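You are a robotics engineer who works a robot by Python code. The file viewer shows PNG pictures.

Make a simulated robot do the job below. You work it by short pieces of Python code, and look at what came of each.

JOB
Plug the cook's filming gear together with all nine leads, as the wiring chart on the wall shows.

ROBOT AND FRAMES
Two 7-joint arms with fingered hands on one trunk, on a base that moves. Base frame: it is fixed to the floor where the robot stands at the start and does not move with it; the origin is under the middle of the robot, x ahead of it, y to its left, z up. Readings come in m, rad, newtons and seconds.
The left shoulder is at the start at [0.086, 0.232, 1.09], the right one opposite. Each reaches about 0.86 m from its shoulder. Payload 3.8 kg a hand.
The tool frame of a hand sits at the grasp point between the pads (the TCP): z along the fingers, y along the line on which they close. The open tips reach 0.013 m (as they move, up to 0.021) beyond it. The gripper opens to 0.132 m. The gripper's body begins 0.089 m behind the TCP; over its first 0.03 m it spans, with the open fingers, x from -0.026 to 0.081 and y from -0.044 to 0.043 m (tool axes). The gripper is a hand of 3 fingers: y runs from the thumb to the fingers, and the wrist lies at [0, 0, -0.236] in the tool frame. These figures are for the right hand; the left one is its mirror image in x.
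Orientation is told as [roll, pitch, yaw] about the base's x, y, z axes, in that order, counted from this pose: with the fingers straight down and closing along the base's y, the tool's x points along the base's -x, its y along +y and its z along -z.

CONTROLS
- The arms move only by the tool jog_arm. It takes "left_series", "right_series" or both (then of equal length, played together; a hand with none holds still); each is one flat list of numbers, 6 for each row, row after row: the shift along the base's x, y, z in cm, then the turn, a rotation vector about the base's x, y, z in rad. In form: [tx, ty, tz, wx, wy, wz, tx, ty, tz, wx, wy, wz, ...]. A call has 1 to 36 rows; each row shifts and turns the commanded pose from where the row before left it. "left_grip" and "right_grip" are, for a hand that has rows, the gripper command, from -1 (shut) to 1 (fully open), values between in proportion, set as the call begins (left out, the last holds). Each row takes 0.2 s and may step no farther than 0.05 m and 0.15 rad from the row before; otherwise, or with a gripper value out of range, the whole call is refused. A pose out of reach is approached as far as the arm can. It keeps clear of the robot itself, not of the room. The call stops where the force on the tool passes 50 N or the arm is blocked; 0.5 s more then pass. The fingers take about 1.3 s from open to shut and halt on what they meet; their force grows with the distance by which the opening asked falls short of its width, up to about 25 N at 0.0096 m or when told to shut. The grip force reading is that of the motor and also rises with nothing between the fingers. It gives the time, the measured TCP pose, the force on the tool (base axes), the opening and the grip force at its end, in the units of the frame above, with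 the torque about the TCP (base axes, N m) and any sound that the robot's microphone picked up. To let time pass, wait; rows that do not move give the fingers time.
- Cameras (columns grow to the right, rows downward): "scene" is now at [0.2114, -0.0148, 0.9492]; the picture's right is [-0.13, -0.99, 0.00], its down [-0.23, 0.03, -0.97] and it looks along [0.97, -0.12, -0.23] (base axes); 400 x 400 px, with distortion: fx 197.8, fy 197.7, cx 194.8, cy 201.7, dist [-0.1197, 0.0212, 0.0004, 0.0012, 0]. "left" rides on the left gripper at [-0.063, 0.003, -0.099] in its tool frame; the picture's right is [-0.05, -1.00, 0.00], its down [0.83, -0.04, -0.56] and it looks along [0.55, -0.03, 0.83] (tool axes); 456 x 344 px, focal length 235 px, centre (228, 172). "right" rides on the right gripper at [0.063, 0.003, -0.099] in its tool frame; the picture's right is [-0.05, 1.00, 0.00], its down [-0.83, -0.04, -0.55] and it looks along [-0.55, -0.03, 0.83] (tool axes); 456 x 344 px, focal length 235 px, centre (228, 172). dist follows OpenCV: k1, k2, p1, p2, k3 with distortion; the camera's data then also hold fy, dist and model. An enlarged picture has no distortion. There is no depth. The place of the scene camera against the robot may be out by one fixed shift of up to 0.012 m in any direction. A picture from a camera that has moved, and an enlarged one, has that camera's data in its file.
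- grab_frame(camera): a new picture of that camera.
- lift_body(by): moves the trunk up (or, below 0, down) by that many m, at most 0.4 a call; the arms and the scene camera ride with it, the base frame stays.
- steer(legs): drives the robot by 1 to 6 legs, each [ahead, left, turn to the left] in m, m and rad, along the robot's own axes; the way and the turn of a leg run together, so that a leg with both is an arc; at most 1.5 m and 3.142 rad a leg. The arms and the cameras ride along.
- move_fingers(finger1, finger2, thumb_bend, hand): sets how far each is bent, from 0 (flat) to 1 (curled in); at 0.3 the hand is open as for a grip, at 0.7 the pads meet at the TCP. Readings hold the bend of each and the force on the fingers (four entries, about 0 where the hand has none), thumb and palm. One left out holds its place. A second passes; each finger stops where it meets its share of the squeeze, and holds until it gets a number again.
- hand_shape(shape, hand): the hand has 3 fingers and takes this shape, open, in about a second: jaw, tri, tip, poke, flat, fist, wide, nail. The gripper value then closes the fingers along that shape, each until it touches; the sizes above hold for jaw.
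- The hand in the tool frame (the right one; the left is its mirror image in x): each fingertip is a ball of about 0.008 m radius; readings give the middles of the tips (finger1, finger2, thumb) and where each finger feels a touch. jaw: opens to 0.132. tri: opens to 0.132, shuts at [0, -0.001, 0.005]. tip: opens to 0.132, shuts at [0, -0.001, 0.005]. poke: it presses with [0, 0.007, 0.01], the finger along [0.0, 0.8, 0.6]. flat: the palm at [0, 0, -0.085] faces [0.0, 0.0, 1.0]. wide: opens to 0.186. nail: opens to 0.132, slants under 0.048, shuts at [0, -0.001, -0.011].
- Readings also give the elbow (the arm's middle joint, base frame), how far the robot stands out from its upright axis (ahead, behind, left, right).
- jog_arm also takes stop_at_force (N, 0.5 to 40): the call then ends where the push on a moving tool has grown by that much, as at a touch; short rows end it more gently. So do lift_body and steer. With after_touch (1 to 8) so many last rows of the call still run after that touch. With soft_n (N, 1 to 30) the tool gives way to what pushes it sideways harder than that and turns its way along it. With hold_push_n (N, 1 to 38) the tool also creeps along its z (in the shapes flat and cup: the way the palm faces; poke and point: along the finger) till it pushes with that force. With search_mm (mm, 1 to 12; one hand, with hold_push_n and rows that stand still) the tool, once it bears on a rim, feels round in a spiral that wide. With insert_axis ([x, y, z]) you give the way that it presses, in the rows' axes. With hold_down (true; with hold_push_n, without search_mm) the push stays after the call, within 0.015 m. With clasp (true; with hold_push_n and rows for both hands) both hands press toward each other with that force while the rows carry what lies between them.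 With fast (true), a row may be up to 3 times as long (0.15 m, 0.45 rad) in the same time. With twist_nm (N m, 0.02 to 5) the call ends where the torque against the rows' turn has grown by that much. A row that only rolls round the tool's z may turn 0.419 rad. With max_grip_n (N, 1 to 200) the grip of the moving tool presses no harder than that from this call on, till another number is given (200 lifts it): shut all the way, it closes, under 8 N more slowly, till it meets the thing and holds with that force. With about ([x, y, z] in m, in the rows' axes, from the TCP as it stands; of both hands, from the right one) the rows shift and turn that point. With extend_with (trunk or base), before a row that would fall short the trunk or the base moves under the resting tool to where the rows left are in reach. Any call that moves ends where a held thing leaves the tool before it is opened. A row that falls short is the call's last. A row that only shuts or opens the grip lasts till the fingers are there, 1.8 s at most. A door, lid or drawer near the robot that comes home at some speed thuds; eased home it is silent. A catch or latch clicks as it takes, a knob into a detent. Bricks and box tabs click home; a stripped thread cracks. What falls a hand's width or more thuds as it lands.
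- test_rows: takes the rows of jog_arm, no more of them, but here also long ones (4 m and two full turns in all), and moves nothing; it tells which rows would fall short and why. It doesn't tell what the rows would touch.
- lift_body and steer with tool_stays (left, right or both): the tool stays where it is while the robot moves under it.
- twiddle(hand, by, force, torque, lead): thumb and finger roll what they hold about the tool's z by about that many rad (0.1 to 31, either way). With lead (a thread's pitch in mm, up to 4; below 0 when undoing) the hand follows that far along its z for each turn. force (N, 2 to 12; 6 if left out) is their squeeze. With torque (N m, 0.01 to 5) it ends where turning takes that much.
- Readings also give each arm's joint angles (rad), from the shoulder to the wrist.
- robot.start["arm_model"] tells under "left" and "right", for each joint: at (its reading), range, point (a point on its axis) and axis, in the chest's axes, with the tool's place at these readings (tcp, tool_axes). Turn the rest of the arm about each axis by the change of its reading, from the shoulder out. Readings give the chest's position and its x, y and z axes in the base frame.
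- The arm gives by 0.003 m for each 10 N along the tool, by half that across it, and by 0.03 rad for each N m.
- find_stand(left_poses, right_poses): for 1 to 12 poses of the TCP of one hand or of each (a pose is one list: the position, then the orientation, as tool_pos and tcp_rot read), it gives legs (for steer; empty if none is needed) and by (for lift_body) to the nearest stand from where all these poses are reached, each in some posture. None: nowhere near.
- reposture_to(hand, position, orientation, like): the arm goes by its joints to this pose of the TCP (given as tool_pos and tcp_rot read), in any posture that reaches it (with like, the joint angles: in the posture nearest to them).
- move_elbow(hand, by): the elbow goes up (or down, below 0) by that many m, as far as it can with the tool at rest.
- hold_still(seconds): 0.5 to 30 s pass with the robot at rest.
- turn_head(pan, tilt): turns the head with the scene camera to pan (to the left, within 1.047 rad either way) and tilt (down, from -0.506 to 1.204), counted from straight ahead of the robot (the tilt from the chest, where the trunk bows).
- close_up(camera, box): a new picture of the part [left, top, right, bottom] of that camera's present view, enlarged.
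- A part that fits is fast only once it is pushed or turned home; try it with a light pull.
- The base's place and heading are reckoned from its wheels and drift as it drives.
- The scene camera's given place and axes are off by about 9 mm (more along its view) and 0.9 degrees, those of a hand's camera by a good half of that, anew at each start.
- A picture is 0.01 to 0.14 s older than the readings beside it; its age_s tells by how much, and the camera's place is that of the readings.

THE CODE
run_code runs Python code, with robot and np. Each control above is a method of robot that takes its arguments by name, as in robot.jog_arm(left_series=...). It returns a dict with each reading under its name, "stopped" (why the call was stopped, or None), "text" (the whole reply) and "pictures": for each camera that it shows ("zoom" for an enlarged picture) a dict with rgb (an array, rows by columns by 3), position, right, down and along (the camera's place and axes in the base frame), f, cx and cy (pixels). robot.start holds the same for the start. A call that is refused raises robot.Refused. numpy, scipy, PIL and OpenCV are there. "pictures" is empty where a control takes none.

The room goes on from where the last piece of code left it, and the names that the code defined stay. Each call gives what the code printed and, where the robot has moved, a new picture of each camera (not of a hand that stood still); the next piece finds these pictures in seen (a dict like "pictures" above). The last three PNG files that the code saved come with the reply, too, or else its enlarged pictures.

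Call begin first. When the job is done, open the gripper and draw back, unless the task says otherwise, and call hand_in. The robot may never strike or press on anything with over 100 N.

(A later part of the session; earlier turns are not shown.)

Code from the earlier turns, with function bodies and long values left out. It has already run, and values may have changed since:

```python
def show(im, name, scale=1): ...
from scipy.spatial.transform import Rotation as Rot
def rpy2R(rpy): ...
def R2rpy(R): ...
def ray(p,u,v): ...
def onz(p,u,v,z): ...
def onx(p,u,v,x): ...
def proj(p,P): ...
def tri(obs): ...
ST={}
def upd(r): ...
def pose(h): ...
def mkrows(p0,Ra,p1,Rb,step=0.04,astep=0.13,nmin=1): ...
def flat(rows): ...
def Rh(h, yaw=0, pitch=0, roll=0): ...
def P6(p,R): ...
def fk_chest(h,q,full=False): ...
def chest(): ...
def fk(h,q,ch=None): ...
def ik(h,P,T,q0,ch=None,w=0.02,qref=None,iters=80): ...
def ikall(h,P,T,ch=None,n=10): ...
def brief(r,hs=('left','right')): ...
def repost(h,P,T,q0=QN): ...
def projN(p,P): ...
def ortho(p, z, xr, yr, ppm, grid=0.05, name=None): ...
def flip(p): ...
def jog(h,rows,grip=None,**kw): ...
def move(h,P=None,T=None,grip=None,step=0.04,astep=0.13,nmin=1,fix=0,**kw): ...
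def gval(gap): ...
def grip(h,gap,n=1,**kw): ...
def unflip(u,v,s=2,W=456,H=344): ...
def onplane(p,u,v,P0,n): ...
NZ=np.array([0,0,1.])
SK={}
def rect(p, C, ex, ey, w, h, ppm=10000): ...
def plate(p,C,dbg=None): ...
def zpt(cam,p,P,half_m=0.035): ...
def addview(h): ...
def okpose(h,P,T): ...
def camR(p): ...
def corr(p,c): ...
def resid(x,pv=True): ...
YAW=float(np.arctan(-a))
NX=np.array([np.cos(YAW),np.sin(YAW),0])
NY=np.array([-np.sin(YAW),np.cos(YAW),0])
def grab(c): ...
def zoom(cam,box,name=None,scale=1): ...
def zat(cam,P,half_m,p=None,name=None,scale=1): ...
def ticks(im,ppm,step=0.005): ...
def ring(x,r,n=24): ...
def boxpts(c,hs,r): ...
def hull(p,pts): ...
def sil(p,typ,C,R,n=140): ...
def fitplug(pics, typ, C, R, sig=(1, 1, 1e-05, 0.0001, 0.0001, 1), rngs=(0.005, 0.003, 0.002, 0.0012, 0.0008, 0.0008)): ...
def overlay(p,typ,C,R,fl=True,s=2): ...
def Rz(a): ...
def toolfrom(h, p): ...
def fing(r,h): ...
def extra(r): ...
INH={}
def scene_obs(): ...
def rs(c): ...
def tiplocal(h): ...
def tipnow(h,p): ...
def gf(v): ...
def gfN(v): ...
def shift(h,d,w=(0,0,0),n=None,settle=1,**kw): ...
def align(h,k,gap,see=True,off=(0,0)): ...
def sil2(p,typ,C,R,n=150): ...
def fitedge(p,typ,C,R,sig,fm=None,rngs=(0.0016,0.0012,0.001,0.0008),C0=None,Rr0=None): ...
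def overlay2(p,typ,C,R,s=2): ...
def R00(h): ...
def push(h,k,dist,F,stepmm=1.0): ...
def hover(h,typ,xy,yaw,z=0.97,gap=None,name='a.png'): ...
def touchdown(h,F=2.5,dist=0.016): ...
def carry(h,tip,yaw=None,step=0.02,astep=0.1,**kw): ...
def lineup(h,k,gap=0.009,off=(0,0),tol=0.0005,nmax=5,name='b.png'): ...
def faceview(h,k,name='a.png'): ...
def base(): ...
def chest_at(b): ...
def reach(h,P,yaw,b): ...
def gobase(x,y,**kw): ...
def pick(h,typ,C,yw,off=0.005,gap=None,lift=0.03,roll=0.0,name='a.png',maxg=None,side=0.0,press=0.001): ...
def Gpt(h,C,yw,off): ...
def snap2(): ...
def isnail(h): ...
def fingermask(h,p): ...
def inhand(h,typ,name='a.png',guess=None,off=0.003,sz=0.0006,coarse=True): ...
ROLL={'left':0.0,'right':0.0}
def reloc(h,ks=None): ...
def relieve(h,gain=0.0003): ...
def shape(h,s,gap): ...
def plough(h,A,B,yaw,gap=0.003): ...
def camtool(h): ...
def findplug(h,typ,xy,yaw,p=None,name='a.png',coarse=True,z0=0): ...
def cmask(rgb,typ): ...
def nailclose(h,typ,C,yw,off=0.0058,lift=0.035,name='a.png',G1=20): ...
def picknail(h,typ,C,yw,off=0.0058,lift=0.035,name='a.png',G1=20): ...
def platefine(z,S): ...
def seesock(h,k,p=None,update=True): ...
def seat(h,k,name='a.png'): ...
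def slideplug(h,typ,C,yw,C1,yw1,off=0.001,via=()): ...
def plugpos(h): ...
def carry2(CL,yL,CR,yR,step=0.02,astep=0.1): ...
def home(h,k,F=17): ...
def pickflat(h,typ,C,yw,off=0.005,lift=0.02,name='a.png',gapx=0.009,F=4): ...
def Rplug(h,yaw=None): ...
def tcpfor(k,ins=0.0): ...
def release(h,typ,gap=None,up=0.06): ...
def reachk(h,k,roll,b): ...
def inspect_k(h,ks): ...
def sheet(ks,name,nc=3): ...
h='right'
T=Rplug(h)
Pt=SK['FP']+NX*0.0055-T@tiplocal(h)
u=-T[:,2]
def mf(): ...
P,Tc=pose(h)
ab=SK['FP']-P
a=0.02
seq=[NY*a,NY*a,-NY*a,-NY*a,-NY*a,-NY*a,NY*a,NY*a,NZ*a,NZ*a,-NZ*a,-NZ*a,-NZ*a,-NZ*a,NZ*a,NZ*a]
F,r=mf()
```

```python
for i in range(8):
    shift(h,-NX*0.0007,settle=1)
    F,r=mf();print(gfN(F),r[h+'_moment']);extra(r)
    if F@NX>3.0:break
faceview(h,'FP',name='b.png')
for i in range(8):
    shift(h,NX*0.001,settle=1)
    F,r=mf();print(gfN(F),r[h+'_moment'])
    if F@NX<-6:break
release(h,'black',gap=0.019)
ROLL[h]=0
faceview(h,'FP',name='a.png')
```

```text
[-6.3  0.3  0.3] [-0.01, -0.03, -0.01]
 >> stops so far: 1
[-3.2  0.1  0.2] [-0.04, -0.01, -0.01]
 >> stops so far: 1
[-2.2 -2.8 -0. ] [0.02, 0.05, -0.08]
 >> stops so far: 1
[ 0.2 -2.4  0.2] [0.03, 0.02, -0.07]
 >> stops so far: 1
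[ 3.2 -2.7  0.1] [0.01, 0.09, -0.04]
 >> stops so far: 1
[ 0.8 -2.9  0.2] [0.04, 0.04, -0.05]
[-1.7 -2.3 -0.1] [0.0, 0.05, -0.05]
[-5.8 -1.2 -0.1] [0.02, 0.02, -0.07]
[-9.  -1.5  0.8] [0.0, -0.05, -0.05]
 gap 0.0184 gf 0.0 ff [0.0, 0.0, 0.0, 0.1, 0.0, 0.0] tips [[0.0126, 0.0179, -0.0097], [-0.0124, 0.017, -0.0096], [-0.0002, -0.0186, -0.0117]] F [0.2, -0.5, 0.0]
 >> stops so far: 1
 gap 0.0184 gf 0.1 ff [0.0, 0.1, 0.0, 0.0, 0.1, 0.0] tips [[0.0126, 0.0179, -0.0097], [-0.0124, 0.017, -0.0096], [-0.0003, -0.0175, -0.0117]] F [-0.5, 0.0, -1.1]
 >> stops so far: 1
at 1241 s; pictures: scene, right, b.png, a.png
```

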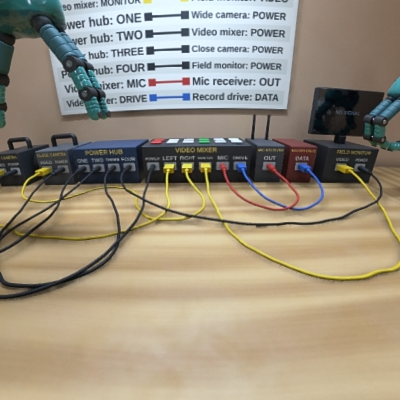

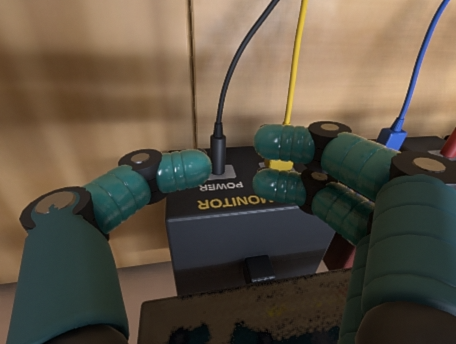

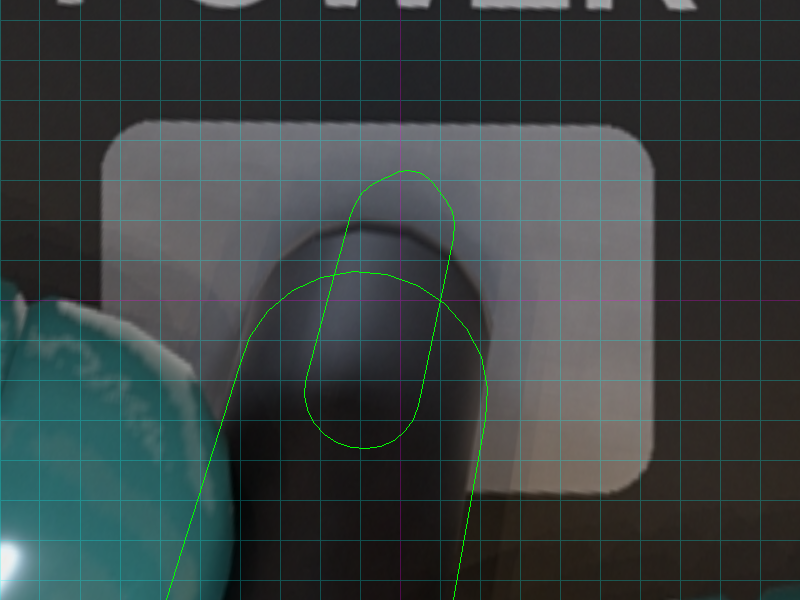

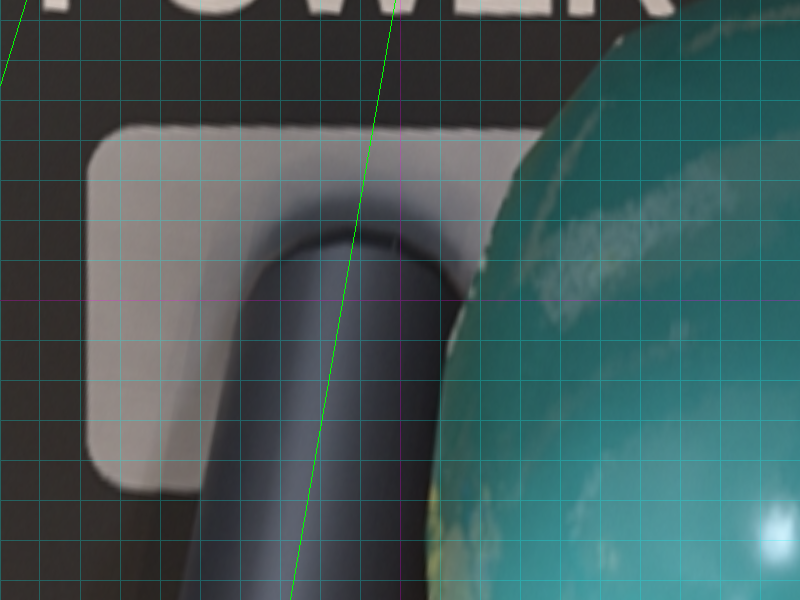

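```python
r=move('right',[0.78,-0.58,1.10],Rh('right',YAW))
upd(robot.hand_shape(shape='jaw',hand='right'))
r=move('left',[0.75,0.10,1.10],Rh('left',YAW),grip=1)
gobase(0.03,-0.14)
r=upd(robot.turn_head(pan=0,tilt=0.2))
print(pose('left')[0],pose('right')[0],ST['left_finger_gap'],ST['right_finger_gap'])
zat('scene',np.array([1.1,-0.13,1.2]),0.26,name='c.png',scale=2)
zat('scene',np.array([0.85,0.09,0.93]),0.27,name='a.png',scale=3)
zat('scene',np.array([0.87,-0.36,0.93]),0.28,name='b.png',scale=3)
```

```text
base [0.0377, -0.1331, 0.068] None
 >> stops so far: 1
[0.483  0.2049 1.1009] [ 0.5126 -0.4749  1.0995] 0.1319 0.1317
at 1248 s; pictures: scene, right, left, c.png, a.png, b.png
```

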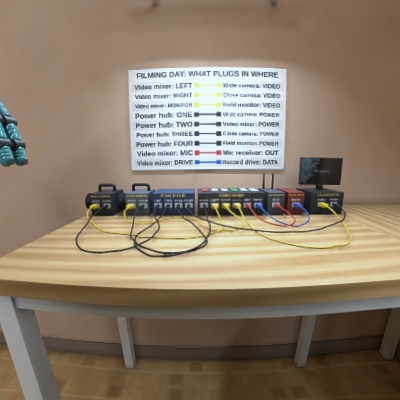

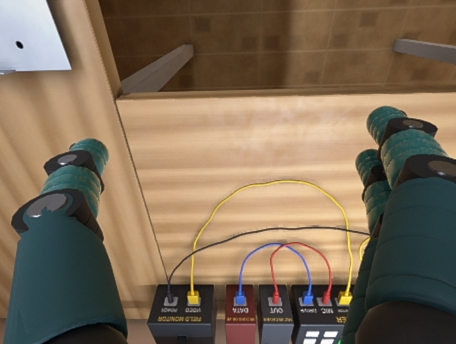

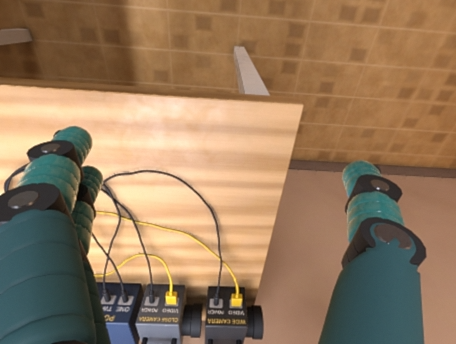

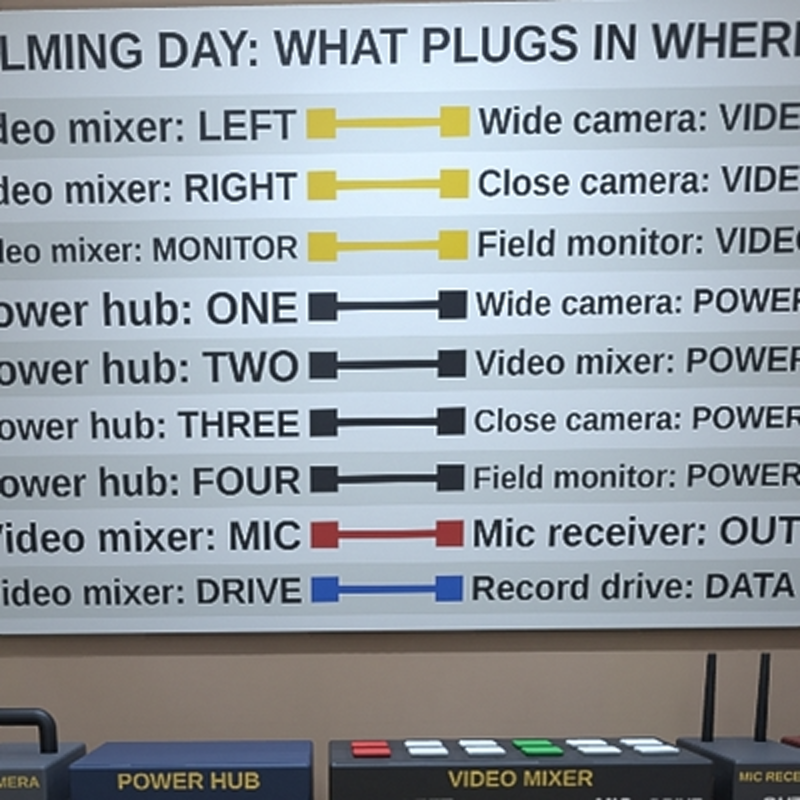

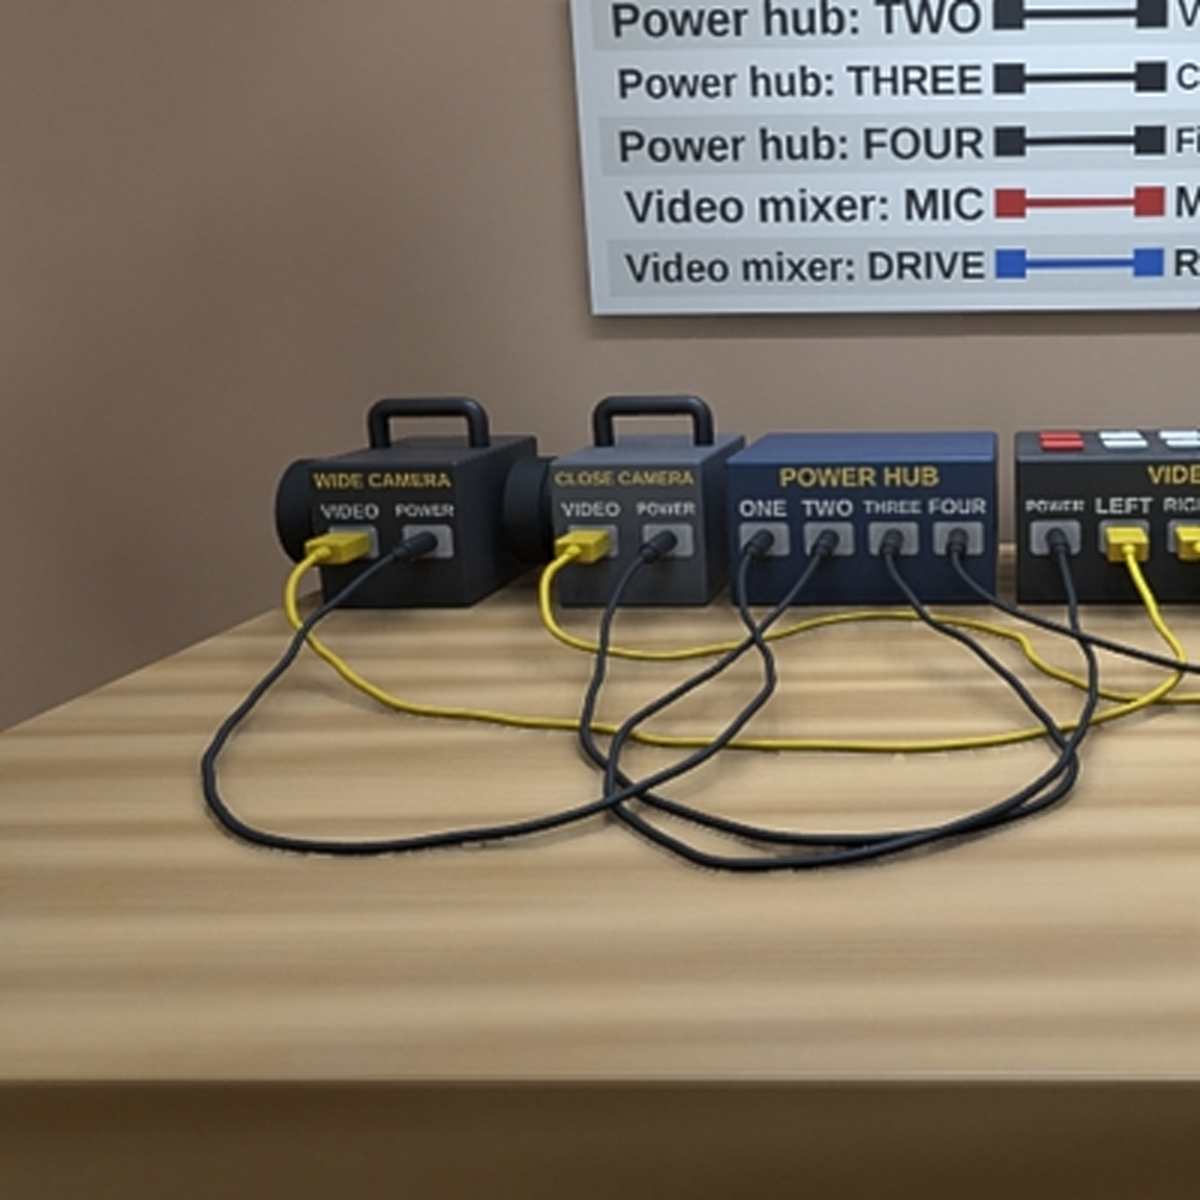

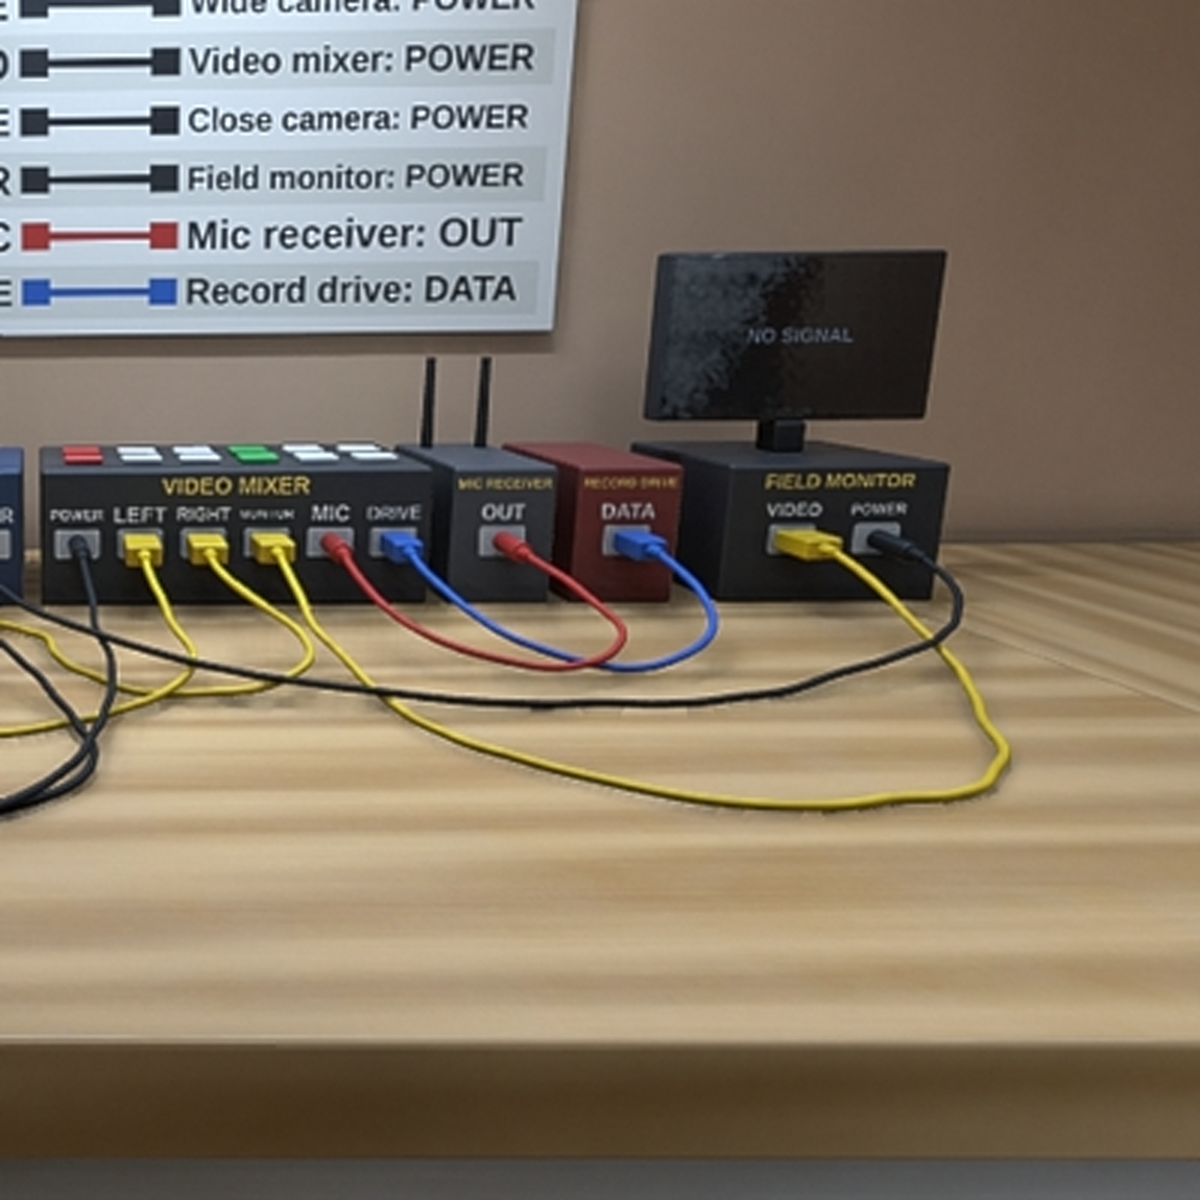

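Request:
hand_in()

```text
Handed in.
```

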